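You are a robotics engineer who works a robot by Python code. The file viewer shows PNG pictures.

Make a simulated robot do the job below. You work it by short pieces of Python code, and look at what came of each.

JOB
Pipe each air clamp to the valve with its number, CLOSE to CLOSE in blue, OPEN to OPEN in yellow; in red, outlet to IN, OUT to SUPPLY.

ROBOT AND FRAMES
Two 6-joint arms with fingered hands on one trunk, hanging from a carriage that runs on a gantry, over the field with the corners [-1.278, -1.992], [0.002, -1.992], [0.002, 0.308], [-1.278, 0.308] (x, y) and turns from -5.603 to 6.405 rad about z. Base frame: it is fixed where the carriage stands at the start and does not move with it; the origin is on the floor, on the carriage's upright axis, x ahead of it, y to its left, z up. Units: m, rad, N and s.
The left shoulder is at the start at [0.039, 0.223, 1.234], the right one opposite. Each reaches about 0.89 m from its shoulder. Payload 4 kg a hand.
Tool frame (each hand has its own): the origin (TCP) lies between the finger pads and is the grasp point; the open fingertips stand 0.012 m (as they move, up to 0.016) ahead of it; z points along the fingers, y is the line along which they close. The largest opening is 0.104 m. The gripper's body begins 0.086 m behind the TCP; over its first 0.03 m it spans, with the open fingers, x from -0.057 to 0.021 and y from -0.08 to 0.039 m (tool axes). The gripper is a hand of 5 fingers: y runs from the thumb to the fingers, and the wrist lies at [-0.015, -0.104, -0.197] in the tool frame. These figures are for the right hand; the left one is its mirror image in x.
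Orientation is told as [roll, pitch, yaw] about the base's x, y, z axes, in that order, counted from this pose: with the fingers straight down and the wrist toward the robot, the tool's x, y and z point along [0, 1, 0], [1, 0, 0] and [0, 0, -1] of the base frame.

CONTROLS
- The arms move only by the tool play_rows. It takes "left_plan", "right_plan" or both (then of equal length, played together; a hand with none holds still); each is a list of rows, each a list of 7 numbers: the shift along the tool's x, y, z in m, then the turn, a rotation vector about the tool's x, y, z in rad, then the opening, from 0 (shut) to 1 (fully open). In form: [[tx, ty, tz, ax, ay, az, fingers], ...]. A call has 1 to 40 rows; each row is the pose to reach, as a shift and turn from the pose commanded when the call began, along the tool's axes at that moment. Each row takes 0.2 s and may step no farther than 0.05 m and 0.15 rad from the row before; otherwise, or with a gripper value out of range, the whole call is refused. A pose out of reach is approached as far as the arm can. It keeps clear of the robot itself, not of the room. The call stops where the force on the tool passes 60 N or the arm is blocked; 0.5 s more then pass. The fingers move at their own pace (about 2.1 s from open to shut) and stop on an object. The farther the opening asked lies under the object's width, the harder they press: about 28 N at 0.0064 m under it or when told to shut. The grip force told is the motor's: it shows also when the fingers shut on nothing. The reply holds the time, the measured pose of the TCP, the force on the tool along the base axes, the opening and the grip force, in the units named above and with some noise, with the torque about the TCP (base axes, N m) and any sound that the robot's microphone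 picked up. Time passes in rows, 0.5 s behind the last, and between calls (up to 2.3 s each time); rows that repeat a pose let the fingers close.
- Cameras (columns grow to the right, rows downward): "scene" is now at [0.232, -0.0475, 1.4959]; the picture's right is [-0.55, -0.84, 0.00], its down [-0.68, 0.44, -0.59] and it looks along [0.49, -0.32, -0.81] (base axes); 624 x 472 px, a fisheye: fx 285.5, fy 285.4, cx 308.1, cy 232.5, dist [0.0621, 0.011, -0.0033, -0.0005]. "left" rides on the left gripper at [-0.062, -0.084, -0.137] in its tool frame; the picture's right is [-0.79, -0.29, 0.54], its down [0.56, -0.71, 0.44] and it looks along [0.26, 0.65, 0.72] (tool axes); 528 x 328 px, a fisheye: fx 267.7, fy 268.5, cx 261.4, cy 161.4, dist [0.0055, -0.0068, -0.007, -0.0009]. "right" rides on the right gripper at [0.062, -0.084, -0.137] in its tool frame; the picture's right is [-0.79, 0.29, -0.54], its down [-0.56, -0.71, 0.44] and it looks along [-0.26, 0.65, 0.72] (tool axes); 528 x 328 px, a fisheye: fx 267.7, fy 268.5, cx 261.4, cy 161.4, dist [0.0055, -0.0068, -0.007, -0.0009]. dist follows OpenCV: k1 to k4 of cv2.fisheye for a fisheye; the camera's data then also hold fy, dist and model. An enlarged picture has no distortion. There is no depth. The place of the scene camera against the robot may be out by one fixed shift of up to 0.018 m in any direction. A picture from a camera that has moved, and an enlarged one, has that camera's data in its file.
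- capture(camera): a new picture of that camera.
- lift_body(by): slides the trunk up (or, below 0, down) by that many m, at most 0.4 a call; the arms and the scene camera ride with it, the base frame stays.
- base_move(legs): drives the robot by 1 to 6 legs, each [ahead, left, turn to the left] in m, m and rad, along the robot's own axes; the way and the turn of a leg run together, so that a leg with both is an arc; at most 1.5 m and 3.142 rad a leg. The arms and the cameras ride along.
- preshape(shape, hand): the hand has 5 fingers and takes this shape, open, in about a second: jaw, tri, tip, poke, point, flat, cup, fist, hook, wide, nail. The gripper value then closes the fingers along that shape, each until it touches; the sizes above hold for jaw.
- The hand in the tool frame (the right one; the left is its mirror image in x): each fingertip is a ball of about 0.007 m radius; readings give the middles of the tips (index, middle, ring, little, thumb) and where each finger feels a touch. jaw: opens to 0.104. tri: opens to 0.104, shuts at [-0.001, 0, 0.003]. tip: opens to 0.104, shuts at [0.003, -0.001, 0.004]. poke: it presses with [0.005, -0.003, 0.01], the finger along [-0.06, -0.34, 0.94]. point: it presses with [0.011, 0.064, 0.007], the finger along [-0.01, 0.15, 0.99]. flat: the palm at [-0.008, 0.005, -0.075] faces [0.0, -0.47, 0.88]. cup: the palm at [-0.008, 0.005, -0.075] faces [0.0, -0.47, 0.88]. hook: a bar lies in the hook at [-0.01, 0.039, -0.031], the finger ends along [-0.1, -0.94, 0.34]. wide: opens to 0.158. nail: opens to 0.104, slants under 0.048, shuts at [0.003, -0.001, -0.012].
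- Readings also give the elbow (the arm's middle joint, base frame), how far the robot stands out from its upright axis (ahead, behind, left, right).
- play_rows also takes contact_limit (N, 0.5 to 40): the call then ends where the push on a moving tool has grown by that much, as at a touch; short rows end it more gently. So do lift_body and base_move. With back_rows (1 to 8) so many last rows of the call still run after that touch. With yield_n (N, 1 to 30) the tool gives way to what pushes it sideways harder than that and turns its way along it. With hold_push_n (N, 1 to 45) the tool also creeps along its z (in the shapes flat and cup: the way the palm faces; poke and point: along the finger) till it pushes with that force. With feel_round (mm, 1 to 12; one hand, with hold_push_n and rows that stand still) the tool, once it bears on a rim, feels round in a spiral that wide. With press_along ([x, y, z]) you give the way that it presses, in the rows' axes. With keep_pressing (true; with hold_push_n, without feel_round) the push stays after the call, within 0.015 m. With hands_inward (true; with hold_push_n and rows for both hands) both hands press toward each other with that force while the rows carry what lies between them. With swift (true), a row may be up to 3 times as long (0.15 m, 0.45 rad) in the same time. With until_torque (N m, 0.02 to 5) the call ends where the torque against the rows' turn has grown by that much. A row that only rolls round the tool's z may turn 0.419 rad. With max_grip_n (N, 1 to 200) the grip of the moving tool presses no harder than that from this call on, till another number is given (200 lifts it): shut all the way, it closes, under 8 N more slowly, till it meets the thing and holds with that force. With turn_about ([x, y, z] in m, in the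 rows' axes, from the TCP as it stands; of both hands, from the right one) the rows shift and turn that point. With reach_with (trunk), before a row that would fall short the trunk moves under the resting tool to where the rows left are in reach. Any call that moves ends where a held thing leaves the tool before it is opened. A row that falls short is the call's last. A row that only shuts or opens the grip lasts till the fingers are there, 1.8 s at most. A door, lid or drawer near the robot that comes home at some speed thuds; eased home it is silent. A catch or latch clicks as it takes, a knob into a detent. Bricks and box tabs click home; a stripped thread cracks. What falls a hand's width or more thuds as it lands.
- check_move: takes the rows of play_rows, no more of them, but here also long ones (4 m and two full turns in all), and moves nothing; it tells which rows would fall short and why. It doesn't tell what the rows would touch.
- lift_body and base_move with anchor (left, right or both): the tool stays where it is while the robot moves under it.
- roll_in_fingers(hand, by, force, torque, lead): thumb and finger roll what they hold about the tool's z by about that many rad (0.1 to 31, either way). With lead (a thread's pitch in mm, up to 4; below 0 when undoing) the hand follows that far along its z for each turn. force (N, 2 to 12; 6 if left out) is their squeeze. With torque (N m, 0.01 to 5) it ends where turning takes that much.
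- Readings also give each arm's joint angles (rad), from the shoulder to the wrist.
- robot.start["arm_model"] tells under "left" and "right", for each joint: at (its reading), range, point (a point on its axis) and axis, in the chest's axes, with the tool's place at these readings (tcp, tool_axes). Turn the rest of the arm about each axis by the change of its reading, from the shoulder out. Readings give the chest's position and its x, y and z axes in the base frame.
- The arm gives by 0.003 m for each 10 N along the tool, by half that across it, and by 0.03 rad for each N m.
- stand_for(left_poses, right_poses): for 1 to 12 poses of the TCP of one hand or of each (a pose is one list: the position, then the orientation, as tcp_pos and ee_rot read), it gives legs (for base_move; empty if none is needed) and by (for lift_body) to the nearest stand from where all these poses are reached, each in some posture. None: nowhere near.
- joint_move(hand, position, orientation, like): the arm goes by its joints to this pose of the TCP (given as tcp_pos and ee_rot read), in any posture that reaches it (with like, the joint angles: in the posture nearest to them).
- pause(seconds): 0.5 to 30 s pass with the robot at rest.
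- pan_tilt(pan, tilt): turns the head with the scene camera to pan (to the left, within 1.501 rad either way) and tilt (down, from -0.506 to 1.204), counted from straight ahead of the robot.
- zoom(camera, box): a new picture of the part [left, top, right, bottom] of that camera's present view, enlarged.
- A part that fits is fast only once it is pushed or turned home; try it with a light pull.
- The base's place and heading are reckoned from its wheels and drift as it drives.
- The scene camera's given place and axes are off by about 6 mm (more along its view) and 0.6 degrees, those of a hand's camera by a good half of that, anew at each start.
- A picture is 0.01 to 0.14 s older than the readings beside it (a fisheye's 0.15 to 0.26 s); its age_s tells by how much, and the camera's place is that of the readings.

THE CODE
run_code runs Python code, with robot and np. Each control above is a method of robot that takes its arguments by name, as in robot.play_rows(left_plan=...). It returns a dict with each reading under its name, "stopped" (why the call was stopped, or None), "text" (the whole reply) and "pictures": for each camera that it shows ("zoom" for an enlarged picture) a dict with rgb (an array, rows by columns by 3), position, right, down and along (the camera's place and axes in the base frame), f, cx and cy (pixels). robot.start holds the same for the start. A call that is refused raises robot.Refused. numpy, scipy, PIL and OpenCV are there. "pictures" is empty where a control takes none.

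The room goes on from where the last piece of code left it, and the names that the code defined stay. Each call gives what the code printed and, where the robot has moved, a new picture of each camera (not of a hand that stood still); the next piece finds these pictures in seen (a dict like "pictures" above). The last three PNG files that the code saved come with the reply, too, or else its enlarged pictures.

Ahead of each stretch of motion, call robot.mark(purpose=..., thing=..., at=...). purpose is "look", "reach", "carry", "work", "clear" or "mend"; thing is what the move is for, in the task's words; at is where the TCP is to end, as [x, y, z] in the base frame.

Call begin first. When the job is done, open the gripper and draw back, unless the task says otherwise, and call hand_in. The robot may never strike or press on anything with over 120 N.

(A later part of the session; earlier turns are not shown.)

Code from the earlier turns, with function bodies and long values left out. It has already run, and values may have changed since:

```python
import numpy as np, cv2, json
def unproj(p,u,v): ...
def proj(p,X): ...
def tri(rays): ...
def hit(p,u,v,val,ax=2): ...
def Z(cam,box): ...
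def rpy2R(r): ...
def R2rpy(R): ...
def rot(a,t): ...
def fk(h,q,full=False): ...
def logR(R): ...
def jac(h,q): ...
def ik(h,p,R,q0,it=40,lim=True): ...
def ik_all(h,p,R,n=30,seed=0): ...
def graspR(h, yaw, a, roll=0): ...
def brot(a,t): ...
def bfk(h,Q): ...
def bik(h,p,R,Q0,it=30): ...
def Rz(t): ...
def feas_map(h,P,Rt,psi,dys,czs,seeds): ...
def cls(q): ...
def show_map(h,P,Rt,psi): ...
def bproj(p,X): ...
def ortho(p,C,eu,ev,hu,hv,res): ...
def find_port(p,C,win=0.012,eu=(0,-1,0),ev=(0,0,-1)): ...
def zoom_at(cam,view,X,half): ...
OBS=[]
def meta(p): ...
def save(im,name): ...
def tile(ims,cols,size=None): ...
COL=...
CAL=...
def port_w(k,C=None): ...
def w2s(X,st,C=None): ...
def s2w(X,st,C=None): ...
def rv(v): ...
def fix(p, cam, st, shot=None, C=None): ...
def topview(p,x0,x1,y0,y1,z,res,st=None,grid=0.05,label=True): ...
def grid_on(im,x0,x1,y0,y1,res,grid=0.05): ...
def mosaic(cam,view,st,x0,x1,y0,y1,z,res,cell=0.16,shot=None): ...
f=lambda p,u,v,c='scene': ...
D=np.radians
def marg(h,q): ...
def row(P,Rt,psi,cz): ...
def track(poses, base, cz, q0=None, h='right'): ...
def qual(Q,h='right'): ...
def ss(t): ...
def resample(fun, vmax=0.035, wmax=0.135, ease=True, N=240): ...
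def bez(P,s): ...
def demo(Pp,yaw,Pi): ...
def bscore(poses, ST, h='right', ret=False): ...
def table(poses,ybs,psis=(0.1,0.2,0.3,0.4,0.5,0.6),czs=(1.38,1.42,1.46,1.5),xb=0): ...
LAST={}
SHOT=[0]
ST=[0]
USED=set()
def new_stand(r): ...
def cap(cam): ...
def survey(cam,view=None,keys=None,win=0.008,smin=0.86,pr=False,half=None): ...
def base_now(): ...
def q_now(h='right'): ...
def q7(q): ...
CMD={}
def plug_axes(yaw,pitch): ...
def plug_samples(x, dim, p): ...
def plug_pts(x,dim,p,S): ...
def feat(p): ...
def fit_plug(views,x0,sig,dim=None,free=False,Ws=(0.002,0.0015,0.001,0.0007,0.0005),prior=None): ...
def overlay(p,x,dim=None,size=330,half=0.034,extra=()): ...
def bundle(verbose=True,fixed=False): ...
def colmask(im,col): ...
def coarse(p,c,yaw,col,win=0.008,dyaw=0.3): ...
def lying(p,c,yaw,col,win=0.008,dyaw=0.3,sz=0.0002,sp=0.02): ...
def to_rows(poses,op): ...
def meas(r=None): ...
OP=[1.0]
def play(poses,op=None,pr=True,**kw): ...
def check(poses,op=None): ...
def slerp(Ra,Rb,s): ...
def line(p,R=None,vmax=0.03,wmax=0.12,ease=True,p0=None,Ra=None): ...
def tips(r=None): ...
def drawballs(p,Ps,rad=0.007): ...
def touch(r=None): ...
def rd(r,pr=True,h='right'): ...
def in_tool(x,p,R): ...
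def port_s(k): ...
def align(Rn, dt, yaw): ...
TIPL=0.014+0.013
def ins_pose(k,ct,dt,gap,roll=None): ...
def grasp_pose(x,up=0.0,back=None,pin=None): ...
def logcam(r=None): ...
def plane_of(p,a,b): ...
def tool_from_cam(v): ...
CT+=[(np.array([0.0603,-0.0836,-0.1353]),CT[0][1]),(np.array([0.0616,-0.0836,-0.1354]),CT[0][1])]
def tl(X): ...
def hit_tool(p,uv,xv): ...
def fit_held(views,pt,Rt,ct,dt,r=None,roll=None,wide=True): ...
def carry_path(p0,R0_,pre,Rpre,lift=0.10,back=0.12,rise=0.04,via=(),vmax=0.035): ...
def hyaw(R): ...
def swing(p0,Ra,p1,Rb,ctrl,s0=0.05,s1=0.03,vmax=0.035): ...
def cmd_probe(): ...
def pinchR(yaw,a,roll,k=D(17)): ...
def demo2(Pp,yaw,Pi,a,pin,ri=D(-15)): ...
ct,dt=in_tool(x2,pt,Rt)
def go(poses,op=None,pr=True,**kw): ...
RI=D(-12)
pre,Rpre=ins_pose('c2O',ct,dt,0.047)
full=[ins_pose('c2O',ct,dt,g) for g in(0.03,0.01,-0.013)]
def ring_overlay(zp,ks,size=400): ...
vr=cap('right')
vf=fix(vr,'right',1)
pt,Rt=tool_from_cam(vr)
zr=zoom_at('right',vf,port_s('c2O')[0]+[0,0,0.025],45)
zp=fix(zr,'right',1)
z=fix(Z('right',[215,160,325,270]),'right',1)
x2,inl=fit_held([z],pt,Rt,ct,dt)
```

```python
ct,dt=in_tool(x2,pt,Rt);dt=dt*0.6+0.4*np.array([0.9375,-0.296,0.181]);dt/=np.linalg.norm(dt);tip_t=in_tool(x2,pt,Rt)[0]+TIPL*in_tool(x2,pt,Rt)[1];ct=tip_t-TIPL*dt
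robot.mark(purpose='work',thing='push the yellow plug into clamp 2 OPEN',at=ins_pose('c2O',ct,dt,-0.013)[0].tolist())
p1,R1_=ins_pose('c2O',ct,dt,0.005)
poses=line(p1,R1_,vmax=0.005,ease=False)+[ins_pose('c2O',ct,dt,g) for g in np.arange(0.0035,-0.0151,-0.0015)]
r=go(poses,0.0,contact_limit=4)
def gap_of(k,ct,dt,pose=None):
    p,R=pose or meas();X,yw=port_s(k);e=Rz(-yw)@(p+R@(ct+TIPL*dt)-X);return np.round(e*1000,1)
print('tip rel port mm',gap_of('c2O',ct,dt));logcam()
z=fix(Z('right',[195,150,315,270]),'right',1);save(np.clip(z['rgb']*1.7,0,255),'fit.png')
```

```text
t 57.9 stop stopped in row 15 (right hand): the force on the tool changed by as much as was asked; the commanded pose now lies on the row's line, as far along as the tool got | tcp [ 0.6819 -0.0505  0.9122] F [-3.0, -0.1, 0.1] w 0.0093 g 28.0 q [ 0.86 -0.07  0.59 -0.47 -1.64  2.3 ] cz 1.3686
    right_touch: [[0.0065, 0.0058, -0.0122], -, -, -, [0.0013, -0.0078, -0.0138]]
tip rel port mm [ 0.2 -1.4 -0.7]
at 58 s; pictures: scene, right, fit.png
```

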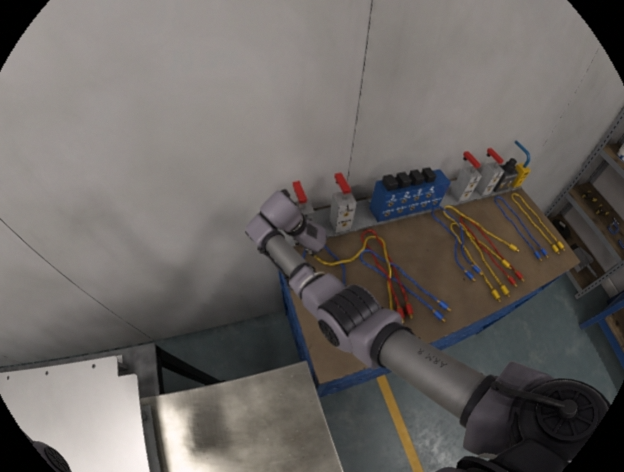

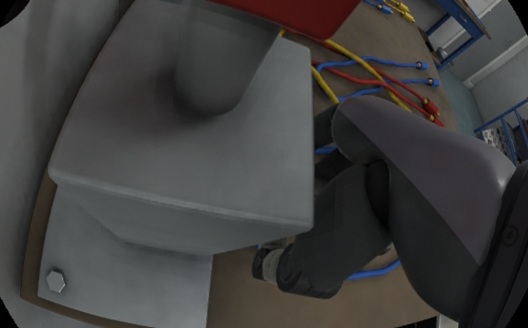

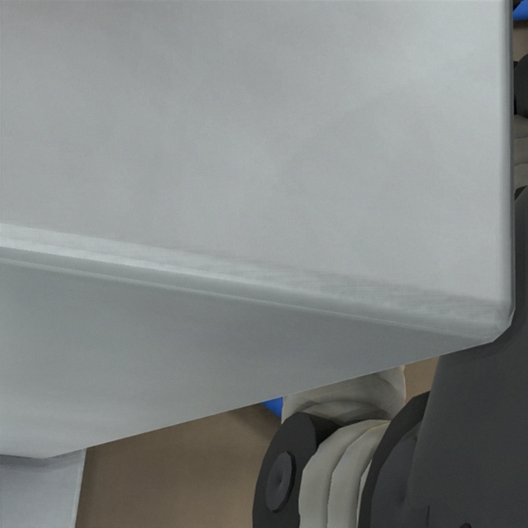

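```python
CMD['R']=R1_;CMD['p']=cmd_probe();print('commanded tip',gap_of('c2O',ct,dt,(CMD['p'],CMD['R'])))
r=play([(CMD['p'],CMD['R'])]*3,0.0,hold_push_n=14,feel_round=4,press_along=[float(a) for a in dt]);touch()
print('tip rel port mm',gap_of('c2O',ct,dt),r['right_torque'])
```

```text
commanded tip [ 0.2 -0.5  0.2]
t 68.2 stop stopped in row 3 (right hand): it sank and bears again, or is held from two sides; the commanded pose is now the measured one | tcp [ 0.6897 -0.0506  0.9079] F [-8.6, 0.3, 2.8] w 0.009 g 27.9 q [ 0.87 -0.06  0.53 -0.48 -1.59  2.34] cz 1.3675
    left_mean force: [-0.02, 0.06, 0.02]
    right_mean force: [-4.45, -0.14, -0.2]
    right_touch: [[0.0062, 0.0064, -0.0134], -, -, -, [0.0011, -0.0067, -0.0139]]
    the right tool went since the first touch: [0.0074, -0.0002, -0.0043]
   tips [[0.0066, 0.01, -0.0127], [-0.01, -0.0021, -0.0586], [-0.0012, -0.0117, -0.0154]] touch [[0.0062, 0.0064, -0.0134], None, None, None, [0.0011, -0.0067, -0.0139]]
tip rel port mm [ 7.5 -1.9 -4. ] [0.01, -0.14, -0.06]
at 68 s; pictures: scene, right
```

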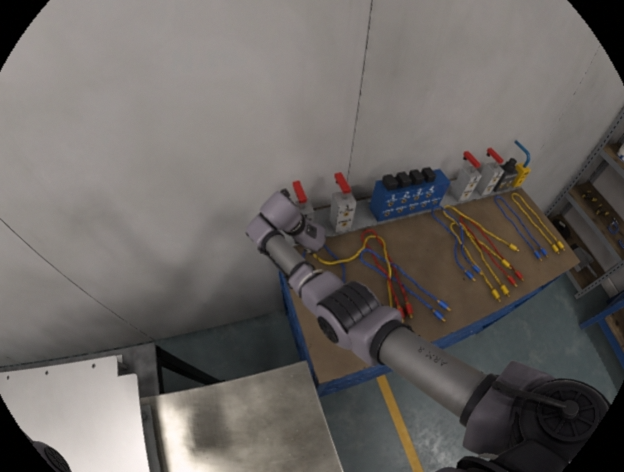

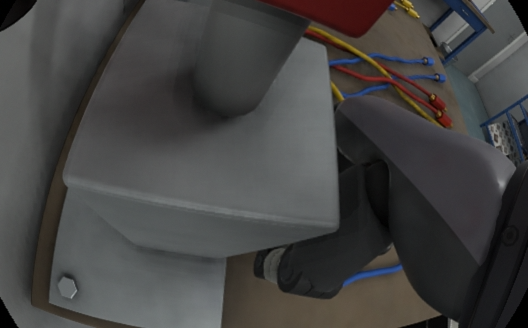

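```python
a=Z('scene',[270,195,340,265]);b_=Z('right',[235,200,365,310])
save(np.hstack([np.clip(a['rgb']*1.6,0,255)[:528],np.clip(b_['rgb']*1.8,0,255)]),'fit.png')
```

```text
at 68 s; pictures: fit.png
```

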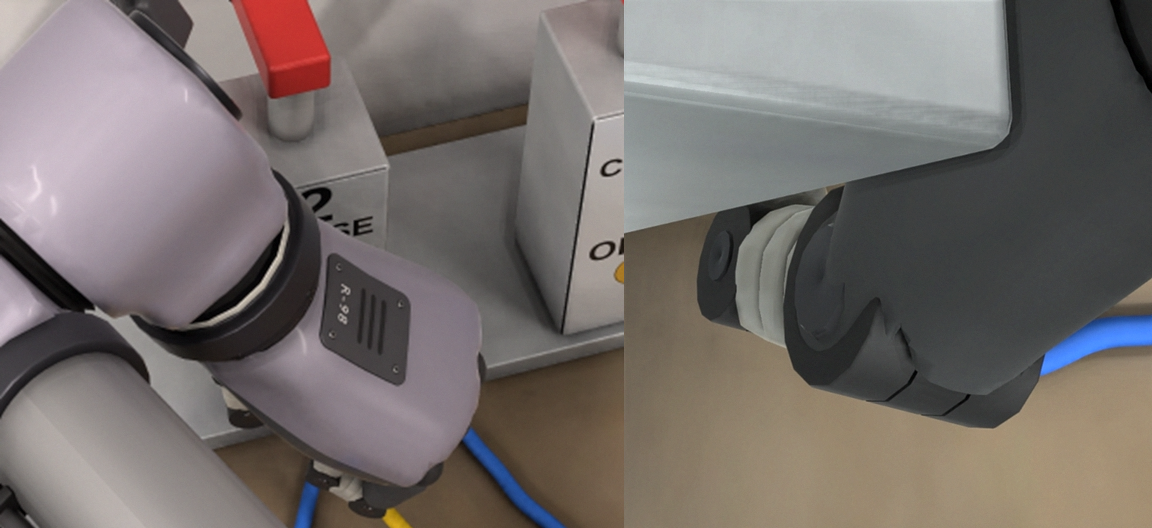

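```python
CMD['R']=R1_;CMD['p']=cmd_probe();print('commanded tip',gap_of('c2O',ct,dt,(CMD['p'],CMD['R'])))
p0=CMD['p'].copy()
r=play([(p0+[0,0.0003*i,0.0011*i],R1_) for i in(1,2,3,3,3,3)],0.0)
print('tip rel port mm',gap_of('c2O',ct,dt),r['right_torque'])
```

```text
commanded tip [ 9.2 -0.7 -4.7]
t 69.4 stop None | tcp [ 0.6892 -0.0501  0.9102] F [-6.8, -1.3, -0.8] w 0.0089 g 27.9 q [ 0.88 -0.06  0.54 -0.48 -1.6   2.33] cz 1.3675
    left_mean force: [-0.02, -0.16, -0.16]
    right_mean force: [-7.12, -1.36, -1.07]
    right_touch: [[0.0061, 0.0064, -0.0133], -, -, -, [0.0011, -0.007, -0.014]]
   off aim mm [-1.7 -1.4 -1.3] mrad [ -5.4 -29.4  -8.2]
tip rel port mm [ 7.1 -1.4 -1.9] [-0.02, -0.11, -0.02]
at 69 s; pictures: scene
```

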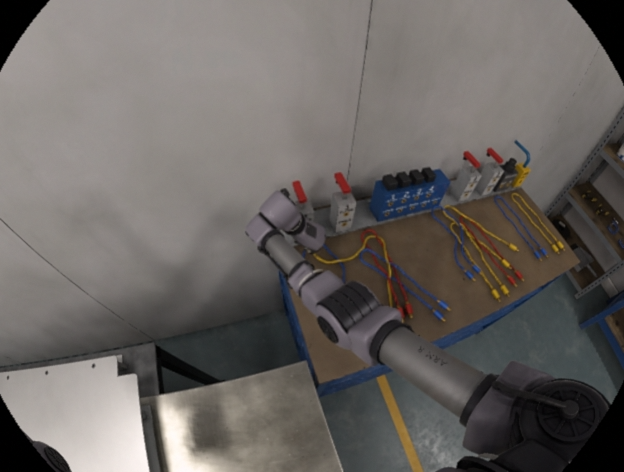

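```python
CMD['R']=meas()[1];p0=CMD['p'].copy();Rn=CMD['R'].copy()
r=play([(p0+[0.001*i,-0.0003,-0.0004],Rn) for i in range(1,8)],0.0,contact_limit=12)
print('tip rel port mm',gap_of('c2O',ct,dt),r['right_torque']);touch()
```

```text
t 71.7 stop stopped in row 7 (right hand): the force on the tool changed by as much as was asked; the commanded pose now lies on the row's line, as far along as the tool got | tcp [ 0.6899 -0.0509  0.909 ] F [-5.8, -1.9, -0.7] w 0.0093 g 28.1 q [ 0.89 -0.06  0.5  -0.48 -1.58  2.34] cz 1.3675
    right_touch: [[0.0063, 0.0058, -0.0126], -, -, -, [-0.0019, -0.0073, -0.015]]
tip rel port mm [ 7.8 -2.2 -3. ] [0.03, -0.06, -0.08]
   tips [[0.0066, 0.01, -0.0139], [-0.01, -0.0021, -0.0586], [-0.0018, -0.0114, -0.015]] touch [[0.0063, 0.0058, -0.0126], None, None, None, [-0.0019, -0.0073, -0.015]]
at 72 s; pictures: scene
```

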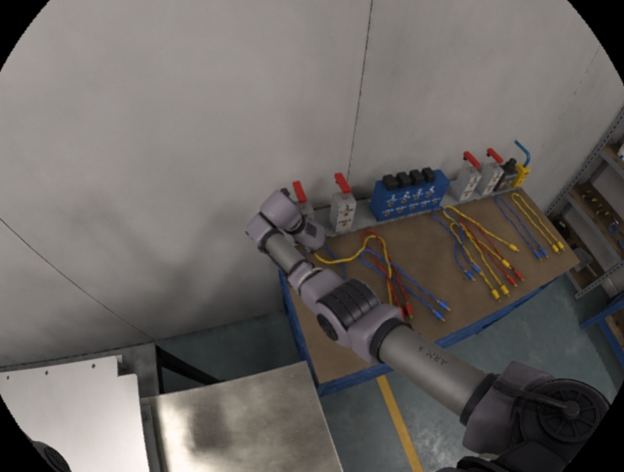

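```python
CMD['p']=cmd_probe();p0=CMD['p'].copy();print('commanded tip',gap_of('c2O',ct,dt,(CMD['p'],CMD['R'])))
r=play([(p0+[-a,-0.0008,0],Rn) for a in (0.001,0.002,0.003,0.0035,0.0035,0.0035)],0.0)
print('tip rel port mm',gap_of('c2O',ct,dt),r['right_torque']);touch()
```

```text
commanded tip [12.2 -0.7  0.3]
t 73.0 stop None | tcp [ 0.69   -0.0514  0.9111] F [-0.8, -1.6, -2.7] w 0.0089 g 28.2 q [ 0.88 -0.06  0.54 -0.48 -1.6   2.33] cz 1.3666
    left_mean force: [0.16, 0.36, -0.59]
    right_mean force: [-0.24, -1.7, -2.98]
    right_touch: [[0.0064, 0.0066, -0.0136], -, -, -, [-0.0004, -0.0074, -0.0145]]
   off aim mm [-0.8 -1.2 -1.3] mrad [-1.9 -2.5 -0.6]
tip rel port mm [ 7.8 -2.7 -0.9] [0.03, 0.05, -0.09]
   tips [[0.0066, 0.01, -0.0139], [-0.01, -0.0021, -0.0586], [-0.002, -0.0108, -0.0153]] touch [[0.0064, 0.0066, -0.0136], None, None, None, [-0.0004, -0.0074, -0.0145]]
at 73 s; pictures: scene
```

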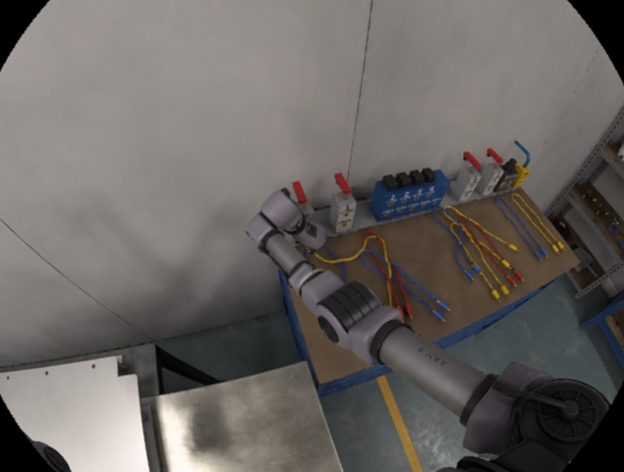

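```python
p0=CMD['p'].copy()
r=play([(p0+np.array([-0.0025,-0.001,-0.0017])*a,Rn) for a in (0.4,0.8,1,1,1,1)],0.0)
print('tip rel port mm',gap_of('c2O',ct,dt),r['right_torque']);touch()
```

```text
t 74.3 stop None | tcp [ 0.6904 -0.0518  0.9108] F [2.8, 0.7, -1.8] w 0.009 g 28.2 q [ 0.86 -0.06  0.56 -0.48 -1.6   2.33] cz 1.3666
    left_mean force: [-0.09, 0.08, 0.16]
    right_mean force: [3.08, 0.47, -0.77]
    right_touch: [[0.006, 0.006, -0.0126], -, -, -, [0.0009, -0.0074, -0.0144]]
   off aim mm [ 2.1 -0.6  0.1] mrad [-0.6 -5.   3. ]
tip rel port mm [ 8.2 -3.  -1.1] [-0.03, 0.05, 0.04]
   tips [[0.0066, 0.01, -0.0139], [-0.01, -0.0021, -0.0586], [-0.001, -0.0118, -0.0154]] touch [[0.006, 0.006, -0.0126], None, None, None, [0.0009, -0.0074, -0.0144]]
at 74 s; pictures: scene
```

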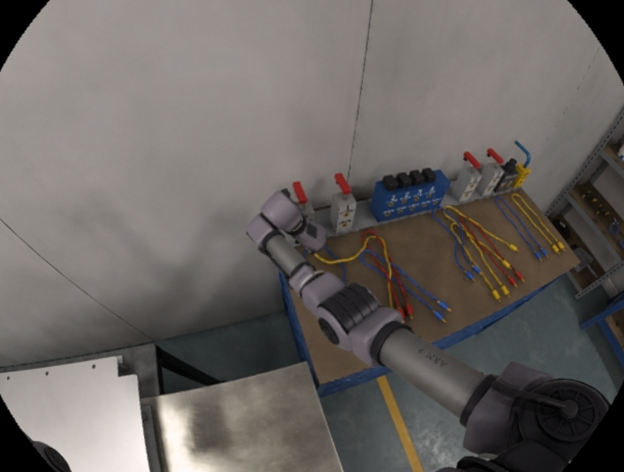

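```python
HELD=dict(pose=meas(),ct=ct.copy(),dt=dt.copy())
p0=CMD['p']+[0.002,0,0];robot.mark(purpose='clear',thing='yellow plug in clamp 2 OPEN',at=(p0+[-0.08,0,0.05]).tolist())
Rb=Rz(D(15))@Rn
poses=[(p0,Rn)]*2+swing(p0,Rn,p0+[-0.08,0,0.05],Rb,[p0+[-0.004,0,0.04]],0.4,0.0,vmax=0.015)
r=go(poses,0.24);logcam()
vr=cap('right');vf=fix(vr,'right',1);X,yw=port_s('c2O')
zr=zoom_at('right',vf,X+[-0.015,0,0.01],40);z=fix(zr,'right',1)
zs=fix(zoom_at('scene',fix(cap('scene'),'scene',1),X,30),'scene',1)
def seat_fit(views,k):
    X,yw=port_s(k);best=None
    def prior(xx):
        d=plug_axes(xx[3],xx[4])[0];e=xx[:3]+d*(X[0]-xx[0])/d[0]-X;return np.array([e[1]/0.001,e[2]/0.0007])
    for g in(0,0.004):
        for ro in(0,0.35,0.7):
            x,_,inl=fit_plug(views,np.r_[X-[0.014+g,0,0],yw,0,ro],np.r_[.004,.004,.004,.1,.1,.5],Ws=(0.003,0.002,0.0015,0.001,0.0007,0.0005),prior=prior)
            if best is None or sum(inl)>sum(best[1]):best=(x,inl)
    x=best[0];print('seat',k,'gap mm %.1f'%((X[0]-x[0]-0.014)*1000),'yz',np.round((x[1:3]-X[1:])*1000,1),'yaw,pitch deg',np.round(np.degrees(x[3:5]-[yw,0]),1),best[1]);return x
xs=seat_fit([z],'c2O')
save(np.hstack([np.clip(z['rgb']*1.7,0,255),overlay(z,xs,size=528),cv2.resize(np.clip(zs['rgb']*1.5,0,255),(528,528))]),'fit.png')
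```

```text
t 76.9 stop None | tcp [ 0.6112 -0.0521  0.9603] F [0.0, 0.0, -0.7] w 0.0264 g 0.0 q [ 0.51 -0.13  1.34 -0.6  -1.85  1.88] cz 1.3666
   off aim mm [ 0.9 -0.9 -0.4] mrad [ 0.6 -5.9  2. ]
seat c2O gap mm 7.8 yz [-3.   1.1] yaw,pitch deg [ 1.8 -2.9] [0.6021505376344086]
at 77 s; pictures: scene, right, fit.png
```

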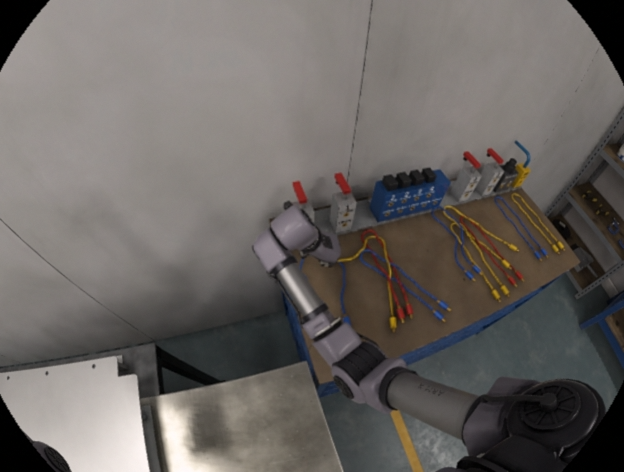

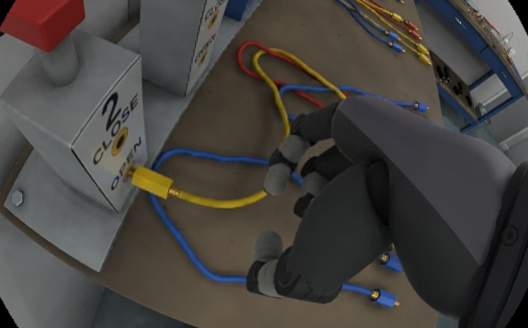

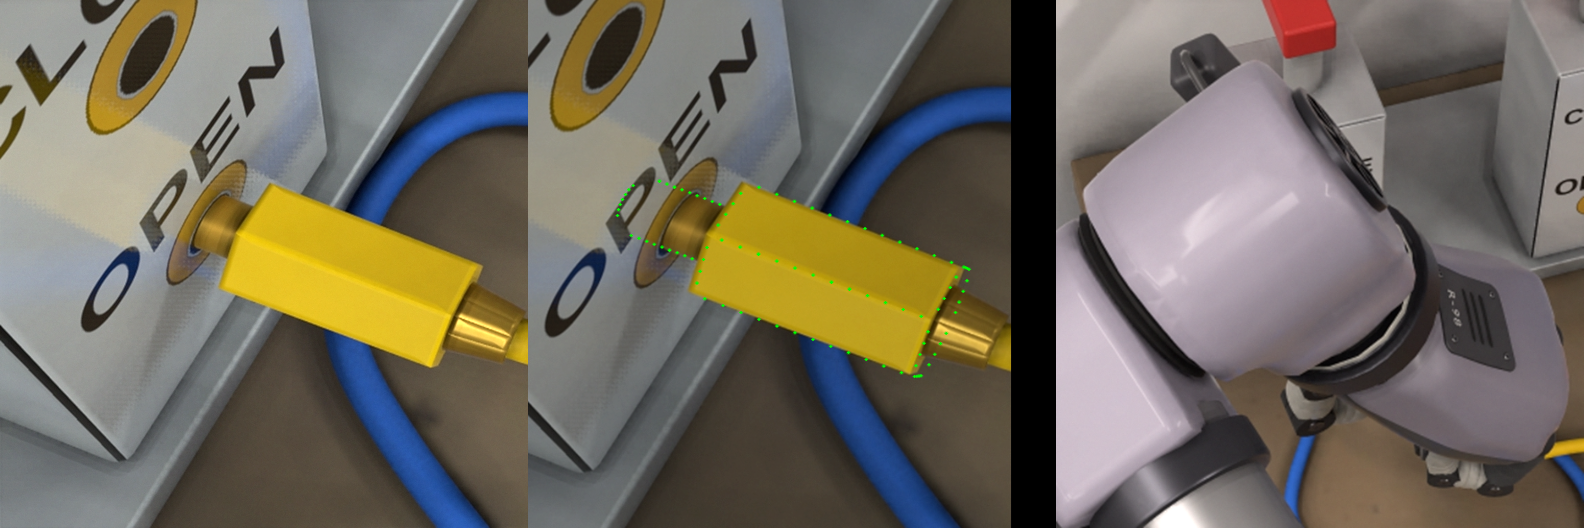

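```python
def survey(cam,view=None,keys=None,win=0.008,smin=0.86,pr=False,graze=0.12,add=True):
    view=view or cap(cam);SHOT[0]+=1;sh=SHOT[0];st=ST[0];vf=fix(view,cam,st);out={};Rr=Rz(CAL['stand'][st][2]);zs=[]
    for k in keys or COL:
        if k in USED:continue
        X=w2s(port_w(k),st);d=X-vf['position'];dist=np.linalg.norm(d)
        if d[0]/dist<graze or d@vf['along']/dist<0.5:continue
        box=[X+[0,a*0.012,b*0.012] for a in(-1,1) for b in(-1,1)];zf=None
        for z,f_ in zs:
            uv=bproj(f_,np.array(box))
            if uv.min()>4 and uv.max()<z['rgb'].shape[0]-4:zf=f_;break
        if zf is None:
            z=zoom_at(cam,vf,X,45)
            if z is None:continue
            zf=fix(z,cam,st);zs.append((z,zf))
        Xm,s,rad,im,c=find_port(zf,X,win,eu=Rr@[0,-1,0]);uv=proj(zf,Xm)
        if s>smin and 0.0040<rad<0.0050 and 8<uv[0]<z['rgb'].shape[1]-8 and 8<uv[1]<z['rgb'].shape[0]-8:
            o=dict(cam=cam,k=k,stand=st,p=meta(z),uv=uv,shot=sh);out[k]=np.round((Xm-X)[1:]*1000,1)
            if add:OBS.append(o)
    if pr:print(cam,sh,{k:v.tolist() for k,v in out.items()})
    return sh,view,out
USED.add('c2O')
a=survey('right',vr,pr=True);vs=cap('scene');a=survey('scene',vs,keys=['c1C','c1O','v1O','v2O','v3C','SUP','c4O','c3C','OUT','AIR'],pr=True)
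bundle()
def top(x0=0.27,x1=0.74,y0=-1.1,y1=0.05,res=0.0008,name='top.png',cell=0.24,z=0.8885):
    im=mosaic('scene',cap('scene'),ST[0],x0,x1,y0,y1,z,res,cell=cell)
    save(grid_on(np.clip(im*1.4,0,255).astype(np.uint8),x0,x1,y0,y1,res),name)
top(0.30,0.74,-0.45,0.03,0.0005)
```

```text
right 7 {'c2C': [-3.5, -3.2], 'c1C': [-9.2, -4.4], 'c1O': [-8.6, -6.1]}
scene 8 {'c1C': [-0.3, 0.5], 'c1O': [-0.3, 0.6], 'v1O': [0.0, 0.8], 'v2O': [0.1, 0.8], 'v3C': [0.0, 0.6], 'SUP': [-0.2, 0.5], 'c4O': [-0.1, 0.5], 'c3C': [-0.2, 0.3], 'OUT': [-0.2, 0.3], 'AIR': [-0.4, 0.2]}
rack [0.7112 0.0014 0.9255 0.05  ] sd [0.0008 0.003  0.0017 0.0001] zt 0.8885 0.0017
ys [-0.0505 -0.1805 -0.3354 -0.3854 -0.4354 -0.4854 -0.5354 -0.6903 -0.8204 -0.9013 -0.9493 -1.0353]
scene [ 0.0007  0.0006 -0.0022  0.0067  0.0108 -0.0042] sd [0.0037 0.0037 0.0051 0.0012 0.0019 0.0024]
right [-0.0042 -0.0024  0.0003  0.0026  0.0007 -0.0027] sd [0.0008 0.0011 0.0013 0.0019 0.0014 0.0022]
shift [-0.0067 -0.      0.0023] sd [0.0042 0.0039 0.0048]
stand [-0.0001 -0.0016  0.0008]
rms [('s', 0, 0.31, 0.6), ('r', 0, 0.54, 0.7), ('l', 0, 0.45, 0.2), ('s', 1, 0.08, 0.3), ('r', 2, 0.22, 0.9), ('s', 6, 0.2, 0.3), ('r', 7, 0.48, 1.0), ('s', 8, 0.23, 0.3), ('r', 4, 0.34, 0.7)]
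at 77 s; pictures: top.png
```

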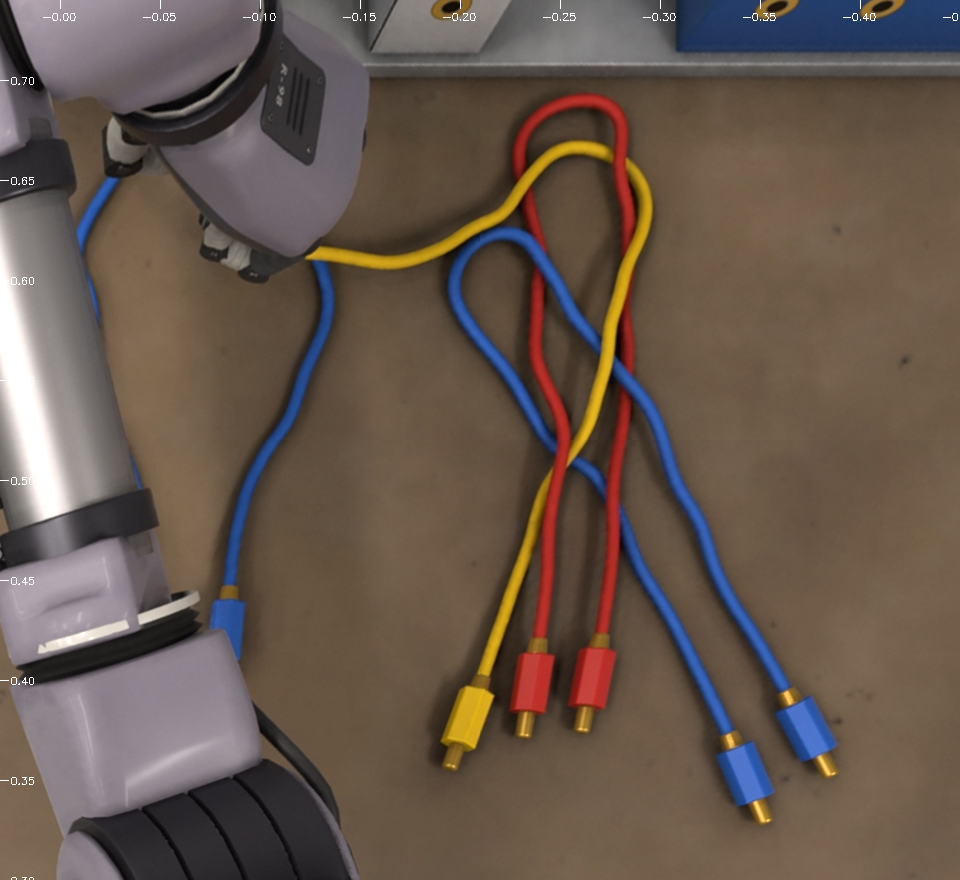

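```python
def body_move(dz=0,to=None,anchor=None,pr=True):
    # lift and drive; to=(x,y,heading) by odometry
    kw={} if anchor is None else dict(anchor=anchor)
    if abs(dz)>1e-4:
        rd(robot.lift_body(by=float(dz),**kw),pr)
        if anchor is None:CMD['p']=CMD['p']+[0,0,dz]
    if to is not None:
        b0=np.array(LAST['robot x, y, heading']);to=np.array(to,float);dth=to[2]-b0[2]
        n=max(1,int(np.ceil(abs(dth)/0.35))) if np.hypot(*(to[:2]-b0[:2]))>0.1 else 1;legs=[]
        for i in range(n):
            d=Rz(-(b0[2]+dth*(i+ARC)/n))@np.r_[(to[:2]-b0[:2])/n,0];legs.append([float(d[0]),float(d[1]),float(dth/n)])
        r=rd(robot.base_move(legs=legs,**kw),pr);b1=np.array(r['robot x, y, heading']);new_stand(r)
        if pr:print('   base',b1)
        if anchor is None:
            Rr=Rz(b1[2]-b0[2]);CMD['p']=Rr@(CMD['p']-np.r_[b0[:2],0])+np.r_[b1[:2],0];CMD['R']=Rr@CMD['R']
    CMD['p']=cmd_probe()
    if pr:print('   aim-meas',np.round((CMD['p']-meas()[0])*1000,1),np.round(logR(CMD['R']@meas()[1].T)*1000,1))
ARC=0.5
def locate(c,yaw,col,cam='scene',view=None,win=0.012,dyaw=0.3,shot=None,world=True,half=30):
    st=ST[0];view=view or cap(cam);c=np.r_[c[:2],CAL['zt']];c=w2s(c,st) if world else c
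    z=fix(zoom_at(cam,fix(view,cam,st,shot),c,half),cam,st,shot);x,inl,s=lying(z,c,yaw,col,win,dyaw)
    print('plug',cam,x[:3],'yaw %.1f pitch %.1f inl %.2f score %.2f'%(np.degrees(x[3]),np.degrees(x[4]),inl,s));return x,z
xY,z=locate([0.382,-0.203],D(160),'y',view=vs,shot=8);xw=np.r_[s2w(xY[:3],ST[0]),xY[3:]]
GR=dict(a=D(28),k=D(14),roll=0.0,pin=np.array([0.0035,-0.0005,0.003]),back=0.001,up=0.002)
def grasp_pose(x,up=0.0,**kw):
    g=dict(GR,**kw);d=plug_axes(x[3],0)[0];R=pinchR(x[3],g['a'],g['roll'],g['k'])
    return x[:3]-d*g['back']+[0,0,g['up']+up]-R@g['pin'],R
def nominal(**kw):
    g=dict(GR,**kw);dt=Rz(-g['k'])@np.array([np.cos(g['a']),0,np.sin(g['a'])]);return g['pin']+dt*g['back'],dt
def ins_pose(k,ct,dt,gap,roll=None):
    X,yw=port_s(k);R=align(pinchR(yw,GR['a'],RI if roll is None else roll,GR['k']),dt,yw);d=R@dt
    return X-d*(gap+TIPL)-R@ct,R
def job_path(x,k,**kw):
    G,RG=grasp_pose(x,**kw);ct_,dt_=nominal(**kw);pre,Rp=ins_pose(k,ct_,dt_,0.03)
    return [(G,RG)]+carry_path(G,RG,pre,Rp,lift=0.09)[::2]+[(pre,Rp),ins_pose(k,ct_,dt_,-0.013)]
RI=D(-12);table(job_path(xY,'v2O'),np.arange(-0.1,0.16,0.04),psis=(0.22,0.28,0.34),czs=(1.43,1.45,1.47))
```

```text
plug scene [ 0.3808 -0.2046  0.8885] yaw 159.6 pitch -0.2 inl 0.93 score 1.34
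yb [-0.1  -0.06 -0.02  0.02  0.06  0.1   0.14] cz (1.43, 1.45, 1.47)
0.22  8 9 9 9 9 8 4 |  9 9 9 9 9 7 . |  9 9 9 9 7 . .
0.28  8 8 9 9 5 . . |  9 9 9 9 9 6 . |  9 9 9 9 9 6 .
0.34  7 8 8 4 . . . |  8 9 9 8 . . . |  9 9 9 9 8 . .
at 77 s; pictures: 261_zoom.png
```

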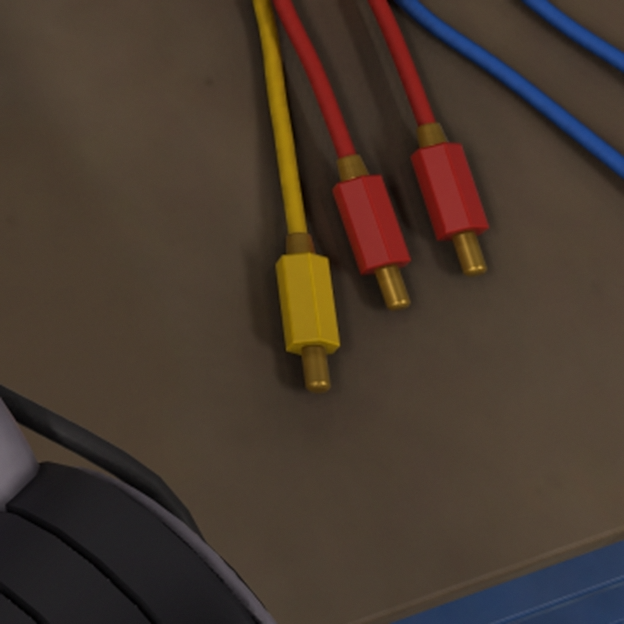

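```python
G,RG=grasp_pose(xY)
robot.mark(purpose='reach',thing='second plug of the left yellow hose',at=G.tolist())
body_move(dz=0.093)
r=rd(robot.preshape(shape='tip',hand='right'));OP[0]=1.0
def reach_path(G,RG,h=0.025,top=0.09):
    p0=CMD['p'];p1=G+[0,0,h];return swing(p0,CMD['R'],p1,RG,[p0+[-0.06,0,0.0],p1+[0,0,top]],0.0,0.12)
poses=reach_path(G,RG);b,cz=base_now();print(len(poses),qual(track(poses,b,cz,q_now())))
r=go(poses,0.19);logcam();touch()
x,z=locate(xY,xY[3],'y','right',world=False,win=0.005,dyaw=0.15,half=55)
zs=fix(zoom_at('scene',fix(cap('scene'),'scene',ST[0]),G,30),'scene',ST[0]);T=tips()[[0,4]]
save(np.hstack([drawballs(z,T),overlay(z,x,size=528),cv2.resize(drawballs(zs,T),(528,528))]),'fit.png')
```

```text
t 78.5 stop None | tcp [ 0.6106 -0.0523  1.051 ] F [-0.4, -0.3, -0.2] w 0.0264 g 0.0 q [ 0.51 -0.13  1.34 -0.6  -1.85  1.88] cz 1.4594
   aim-meas [-0.2  0.1  2.2] [ 0.3  4.9 -2.2]
t 79.5 stop None | tcp [ 0.6108 -0.0521  1.0514] F [-0.3, 0.3, 0.3] w 0.0929 g 0.2 q [ 0.51 -0.13  1.34 -0.6  -1.86  1.88] cz 1.4594
23 (np.float64(0.15), 0.2)
t 84.8 stop None | tcp [ 0.3883 -0.2077  0.9164] F [-0.5, -0.6, 0.1] w 0.0178 g 0.1 q [-0.25  0.78  1.65  1.47 -1.23 -0.67] cz 1.4594
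   off aim mm [ 2.5 -0.9 -0.1] mrad [ 0.6 -4.3  4.7]
   tips [[0.0069, 0.0168, 0.0054], [-0.0103, -0.0042, -0.0469], [-0.0004, -0.018, 0.0028]] touch None
plug right [ 0.3822 -0.2042  0.8885] yaw 159.4 pitch -0.7 inl 0.71 score 1.06
at 85 s; pictures: scene, right, left, fit.png
```

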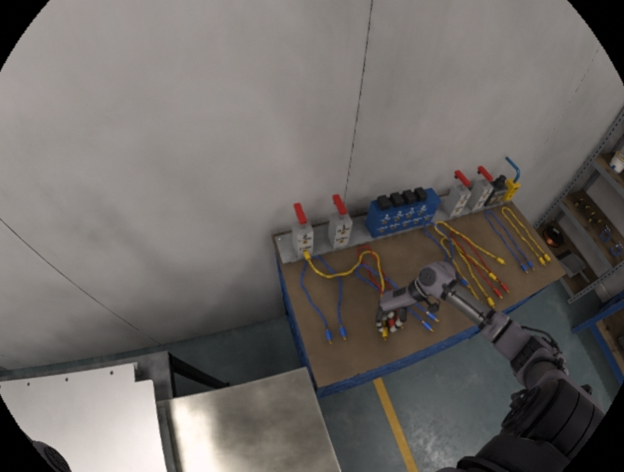

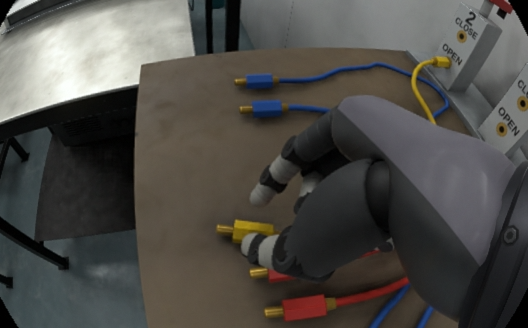

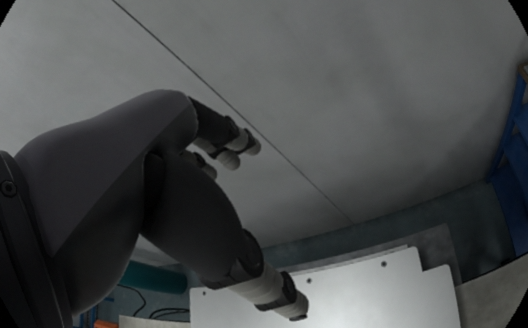

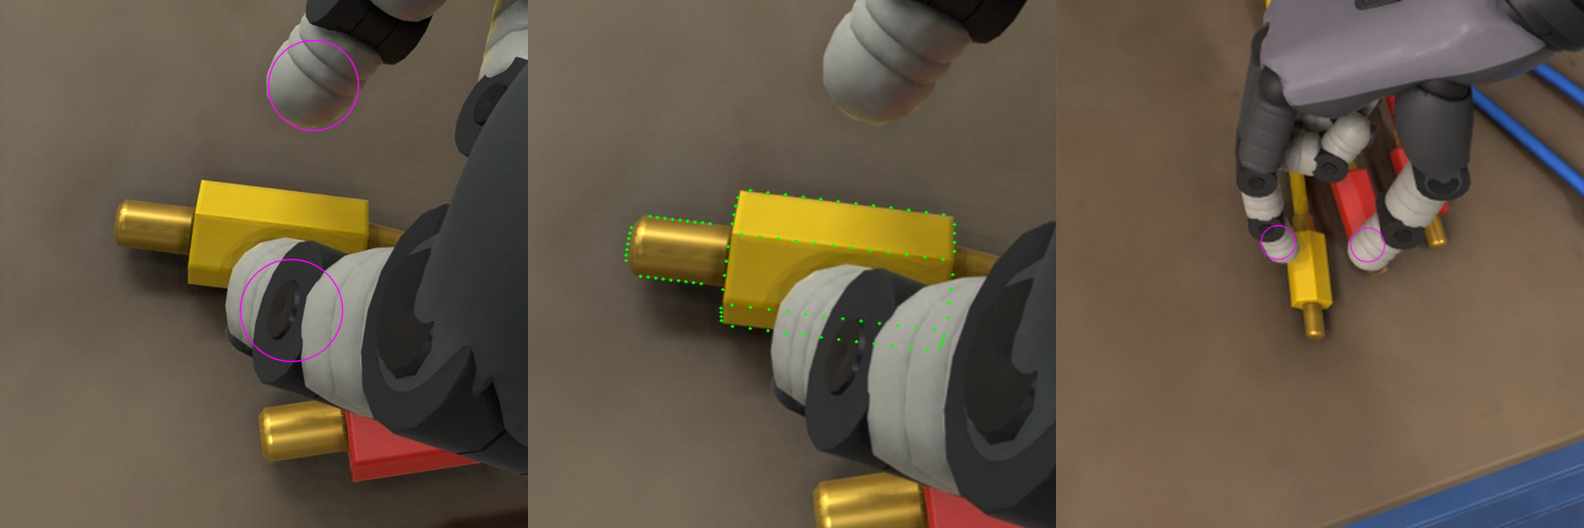

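```python
def rebase(v=None):
    v=v or cap('right');CMD['p'],CMD['R']=tool_from_cam(v);return v
print(np.array([a for a,b in CT]).mean(0),np.array([a for a,b in CT]).std(0),len(CT))
rebase();xm=x.copy();G,RG=grasp_pose(xm,back=0.0)
poses=line(G+[0,0,0.004],RG,vmax=0.005,ease=False)+[(G+[0,0,0.004-0.001*i],RG) for i in range(1,9)]
r=play(poses,0.19,contact_limit=3);touch();T=tips()[[0,4]];print(T,G,r['right_torque'])
p,R=meas()
print([None if t is None else p+R@t for t in (r.get('right_touch') or [])])
z=fix(Z('right',[200,170,310,280]),'right',ST[0])
zs=fix(zoom_at('scene',fix(cap('scene'),'scene',ST[0]),G,30),'scene',ST[0])
save(np.hstack([drawballs(z,T),cv2.resize(drawballs(zs,T),(528,528))]),'fit.png')
```

```text
[ 0.0611 -0.084  -0.1355] [0.0007 0.001  0.0005] 9
t 87.5 stop stopped in row 11 (right hand): the force on the tool changed by as much as was asked; the commanded pose now lies on the row's line, as far along as the tool got | tcp [ 0.386  -0.2083  0.8913] F [0.0, 0.1, 1.1] w 0.02 g 0.0 q [-0.22  0.72  1.57  1.43 -1.24 -0.73] cz 1.4594
    right_touch: [[0.0031, 0.0173, 0.0118], -, -, -, -]
   tips [[0.0075, 0.0161, 0.004], [-0.0103, -0.0042, -0.0469], [-0.0004, -0.018, 0.0028]] touch [[0.0031, 0.0173, 0.0118], None, None, None, None]
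[[ 0.3877 -0.1903  0.8894]
 [ 0.3752 -0.223   0.8907]] [ 0.3863 -0.2062  0.8915] [0.01, -0.01, 0.04]
[array([ 0.3881, -0.1903,  0.8803]), None, None, None, None]
at 88 s; pictures: scene, right, fit.png
```

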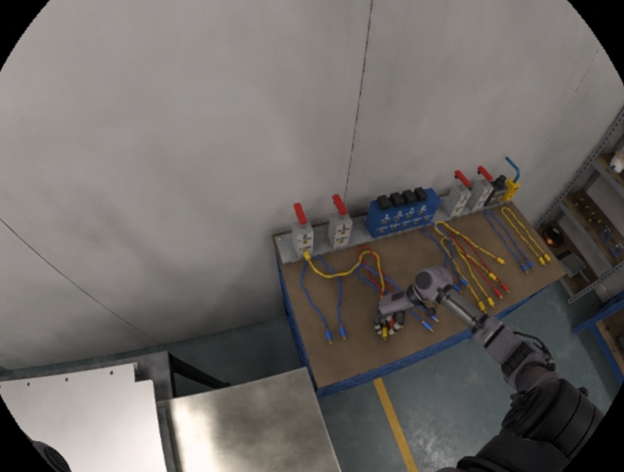

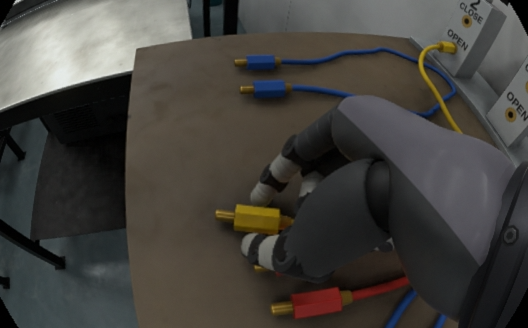

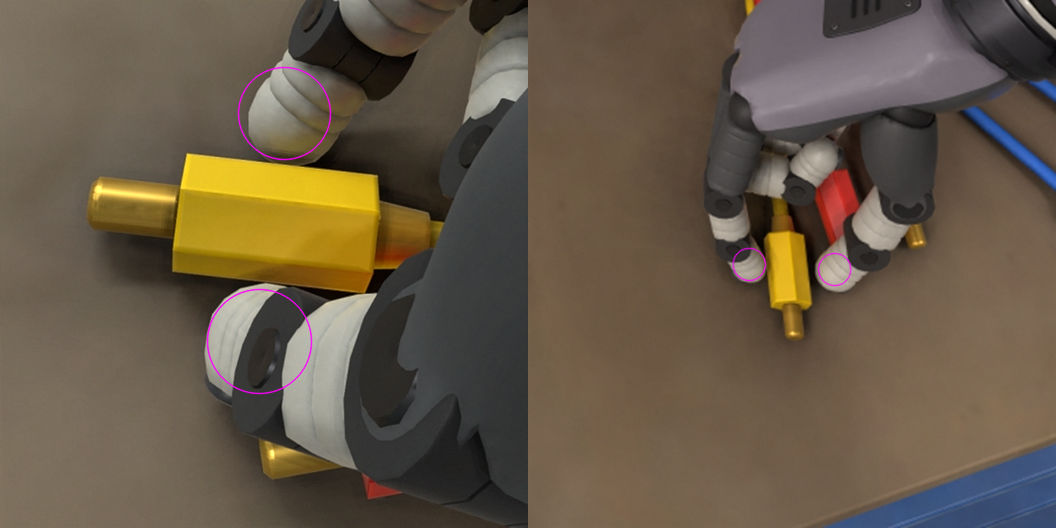

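```python
p0=CMD['p'].copy();Rn=CMD['R'].copy()
r=play([(p0,Rn)]*3,0.0);touch()
r=play([(p0+[0,0,h],Rn) for h in(0.004,0.012,0.02)],0.0);touch();logcam()
vr=rebase();pt,Rt=CMD['p'],CMD['R'];ct,dt=nominal(back=0.0)
z=fix(Z('right',[205,165,315,275]),'right',ST[0])
x2,inl=fit_held([z],pt,Rt,ct,dt);print(x2,inl,in_tool(x2,pt,Rt),'nominal',ct,dt)
zs=fix(zoom_at('scene',fix(cap('scene'),'scene',ST[0]),x2[:3],30),'scene',ST[0])
save(np.hstack([overlay(z,x2,size=528),overlay(zs,x2,size=528)]),'fit.png')
```

```text
t 88.8 stop None | tcp [ 0.3861 -0.2088  0.8926] F [-1.5, 0.0, 6.6] w 0.009 g 28.2 q [-0.23  0.73  1.57  1.44 -1.24 -0.72] cz 1.4595
    left_mean force: [0.04, 0.1, -0.2]
    right_mean force: [-0.73, 0.22, 3.25]
    right_touch: [[0.0045, 0.0054, 0.0044], -, -, -, [-0.0037, -0.0066, 0.0034]]
   off aim mm [ 0.1 -0.5  1.3] mrad [-0.8  0.5 -1. ]
   tips [[0.0053, 0.0073, 0.0035], [-0.0103, -0.0034, -0.0538], [-0.0041, -0.0101, 0.0025]] touch [[0.0045, 0.0054, 0.0044], None, None, None, [-0.0037, -0.0066, 0.0034]]
t 90.0 stop None | tcp [ 0.3831 -0.2083  0.9113] F [0.3, -0.1, -0.3] w 0.0087 g 12.5 q [-0.26  0.78  1.64  1.47 -1.22 -0.67] cz 1.4594
    right_touch: [[0.003, 0.0069, 0.0072], -, -, -, [0.0018, -0.0037, 0.0041]]
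   off aim mm [-2.9  0.   0. ] mrad [-1.9 -1.1  0.2]
   tips [[0.0053, 0.0073, 0.0035], [-0.01, -0.0015, -0.0591], [0.0024, -0.0073, 0.0014]] touch [[0.003, 0.0069, 0.0072], None, None, None, [0.0018, -0.0037, 0.0041]]
[ 0.3833 -0.2035  0.9159  2.815  -0.0735  0.8602] [0.24742268041237114] (array([ 0.0059,  0.0011, -0.0014]), array([ 0.8135, -0.2399,  0.5298])) nominal [ 0.0035 -0.0005  0.003 ] [ 0.8567 -0.2136  0.4695]
at 90 s; pictures: scene, right, fit.png
```

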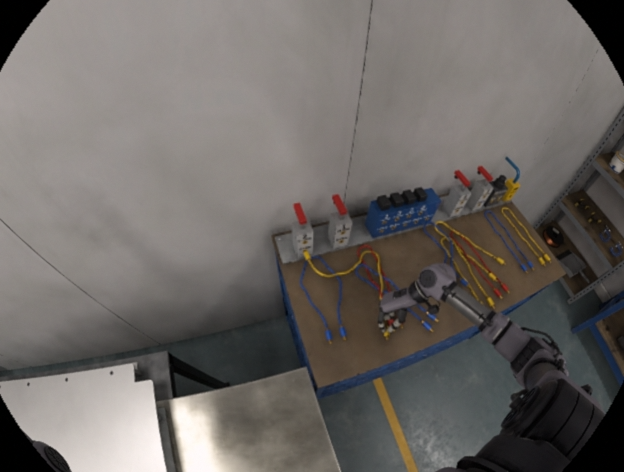

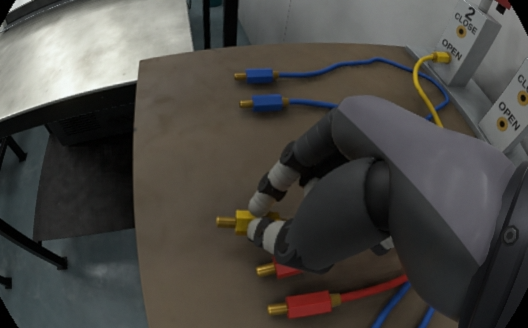

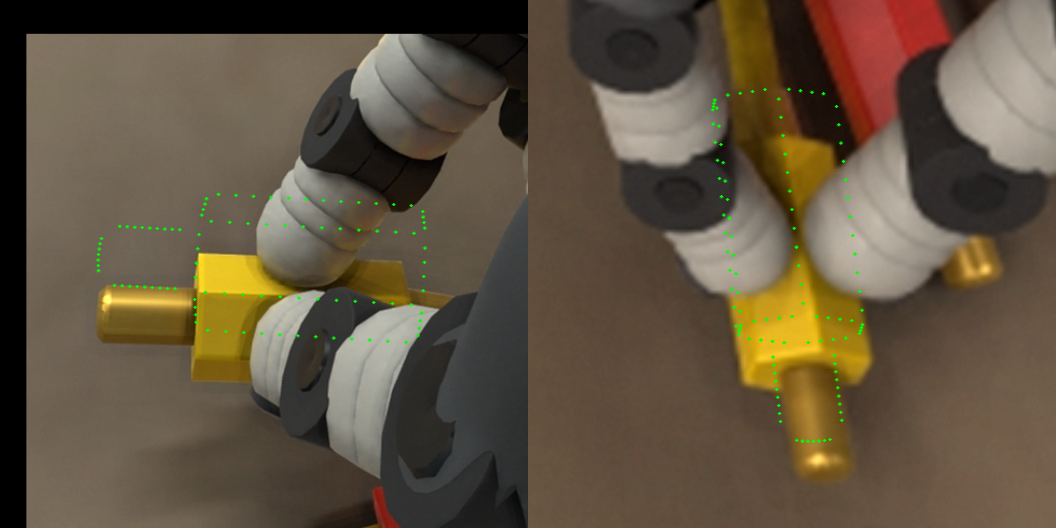

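```python
GR=dict(a=D(19),k=D(17),roll=0.0,pin=np.array([0.0035,-0.0015,-0.0127]),back=0.003,up=-0.0005)
RI=D(-14)
robot.mark(purpose='mend',thing='second yellow plug, grip it anew with the nails',at=grasp_pose(xm)[0].tolist())
G,RG=grasp_pose(xm)
r=go(line(G+[0,0,0.06],RG,vmax=0.015),0.4,pr=False)
r=rd(robot.preshape(shape='nail',hand='right'));OP[0]=1.0
x,z=locate(xm,xm[3],'y','right',world=False,win=0.012,dyaw=0.4,half=55)
table(job_path(x,'v2O'),np.arange(-0.1,0.12,0.03),psis=(0.22,0.28,0.34,0.4),czs=(1.42,1.44,1.46))
save(overlay(z,x,size=500,half=0.06),'fit.png')
```

```text
t 92.0 stop None | tcp [ 0.3833 -0.2065  0.9339] F [-0.1, -0.2, -0.4] w 0.0931 g 0.0 q [-0.44  0.9   1.87  1.38 -0.96 -0.53] cz 1.4594
plug right [ 0.3767 -0.2178  0.8885] yaw 167.7 pitch -0.0 inl 0.88 score 1.28
yb [-0.1  -0.07 -0.04 -0.01  0.02  0.05  0.08  0.11] cz (1.42, 1.44, 1.46)
0.22  8 8 8 9 8 4 . . |  9 9 8 6 2 . . . |  5 4 2 . . . . .
0.28  7 7 8 8 9 8 4 . |  8 8 9 9 8 4 . . |  9 9 8 6 1 . . .
0.34  6 7 7 8 6 . . . |  8 8 8 9 9 7 3 . |  9 9 9 9 7 3 . .
0.40  6 7 7 5 . . . . |  7 8 8 8 5 . . . |  8 9 9 9 7 5 . .
at 92 s; pictures: scene, right, fit.png
```

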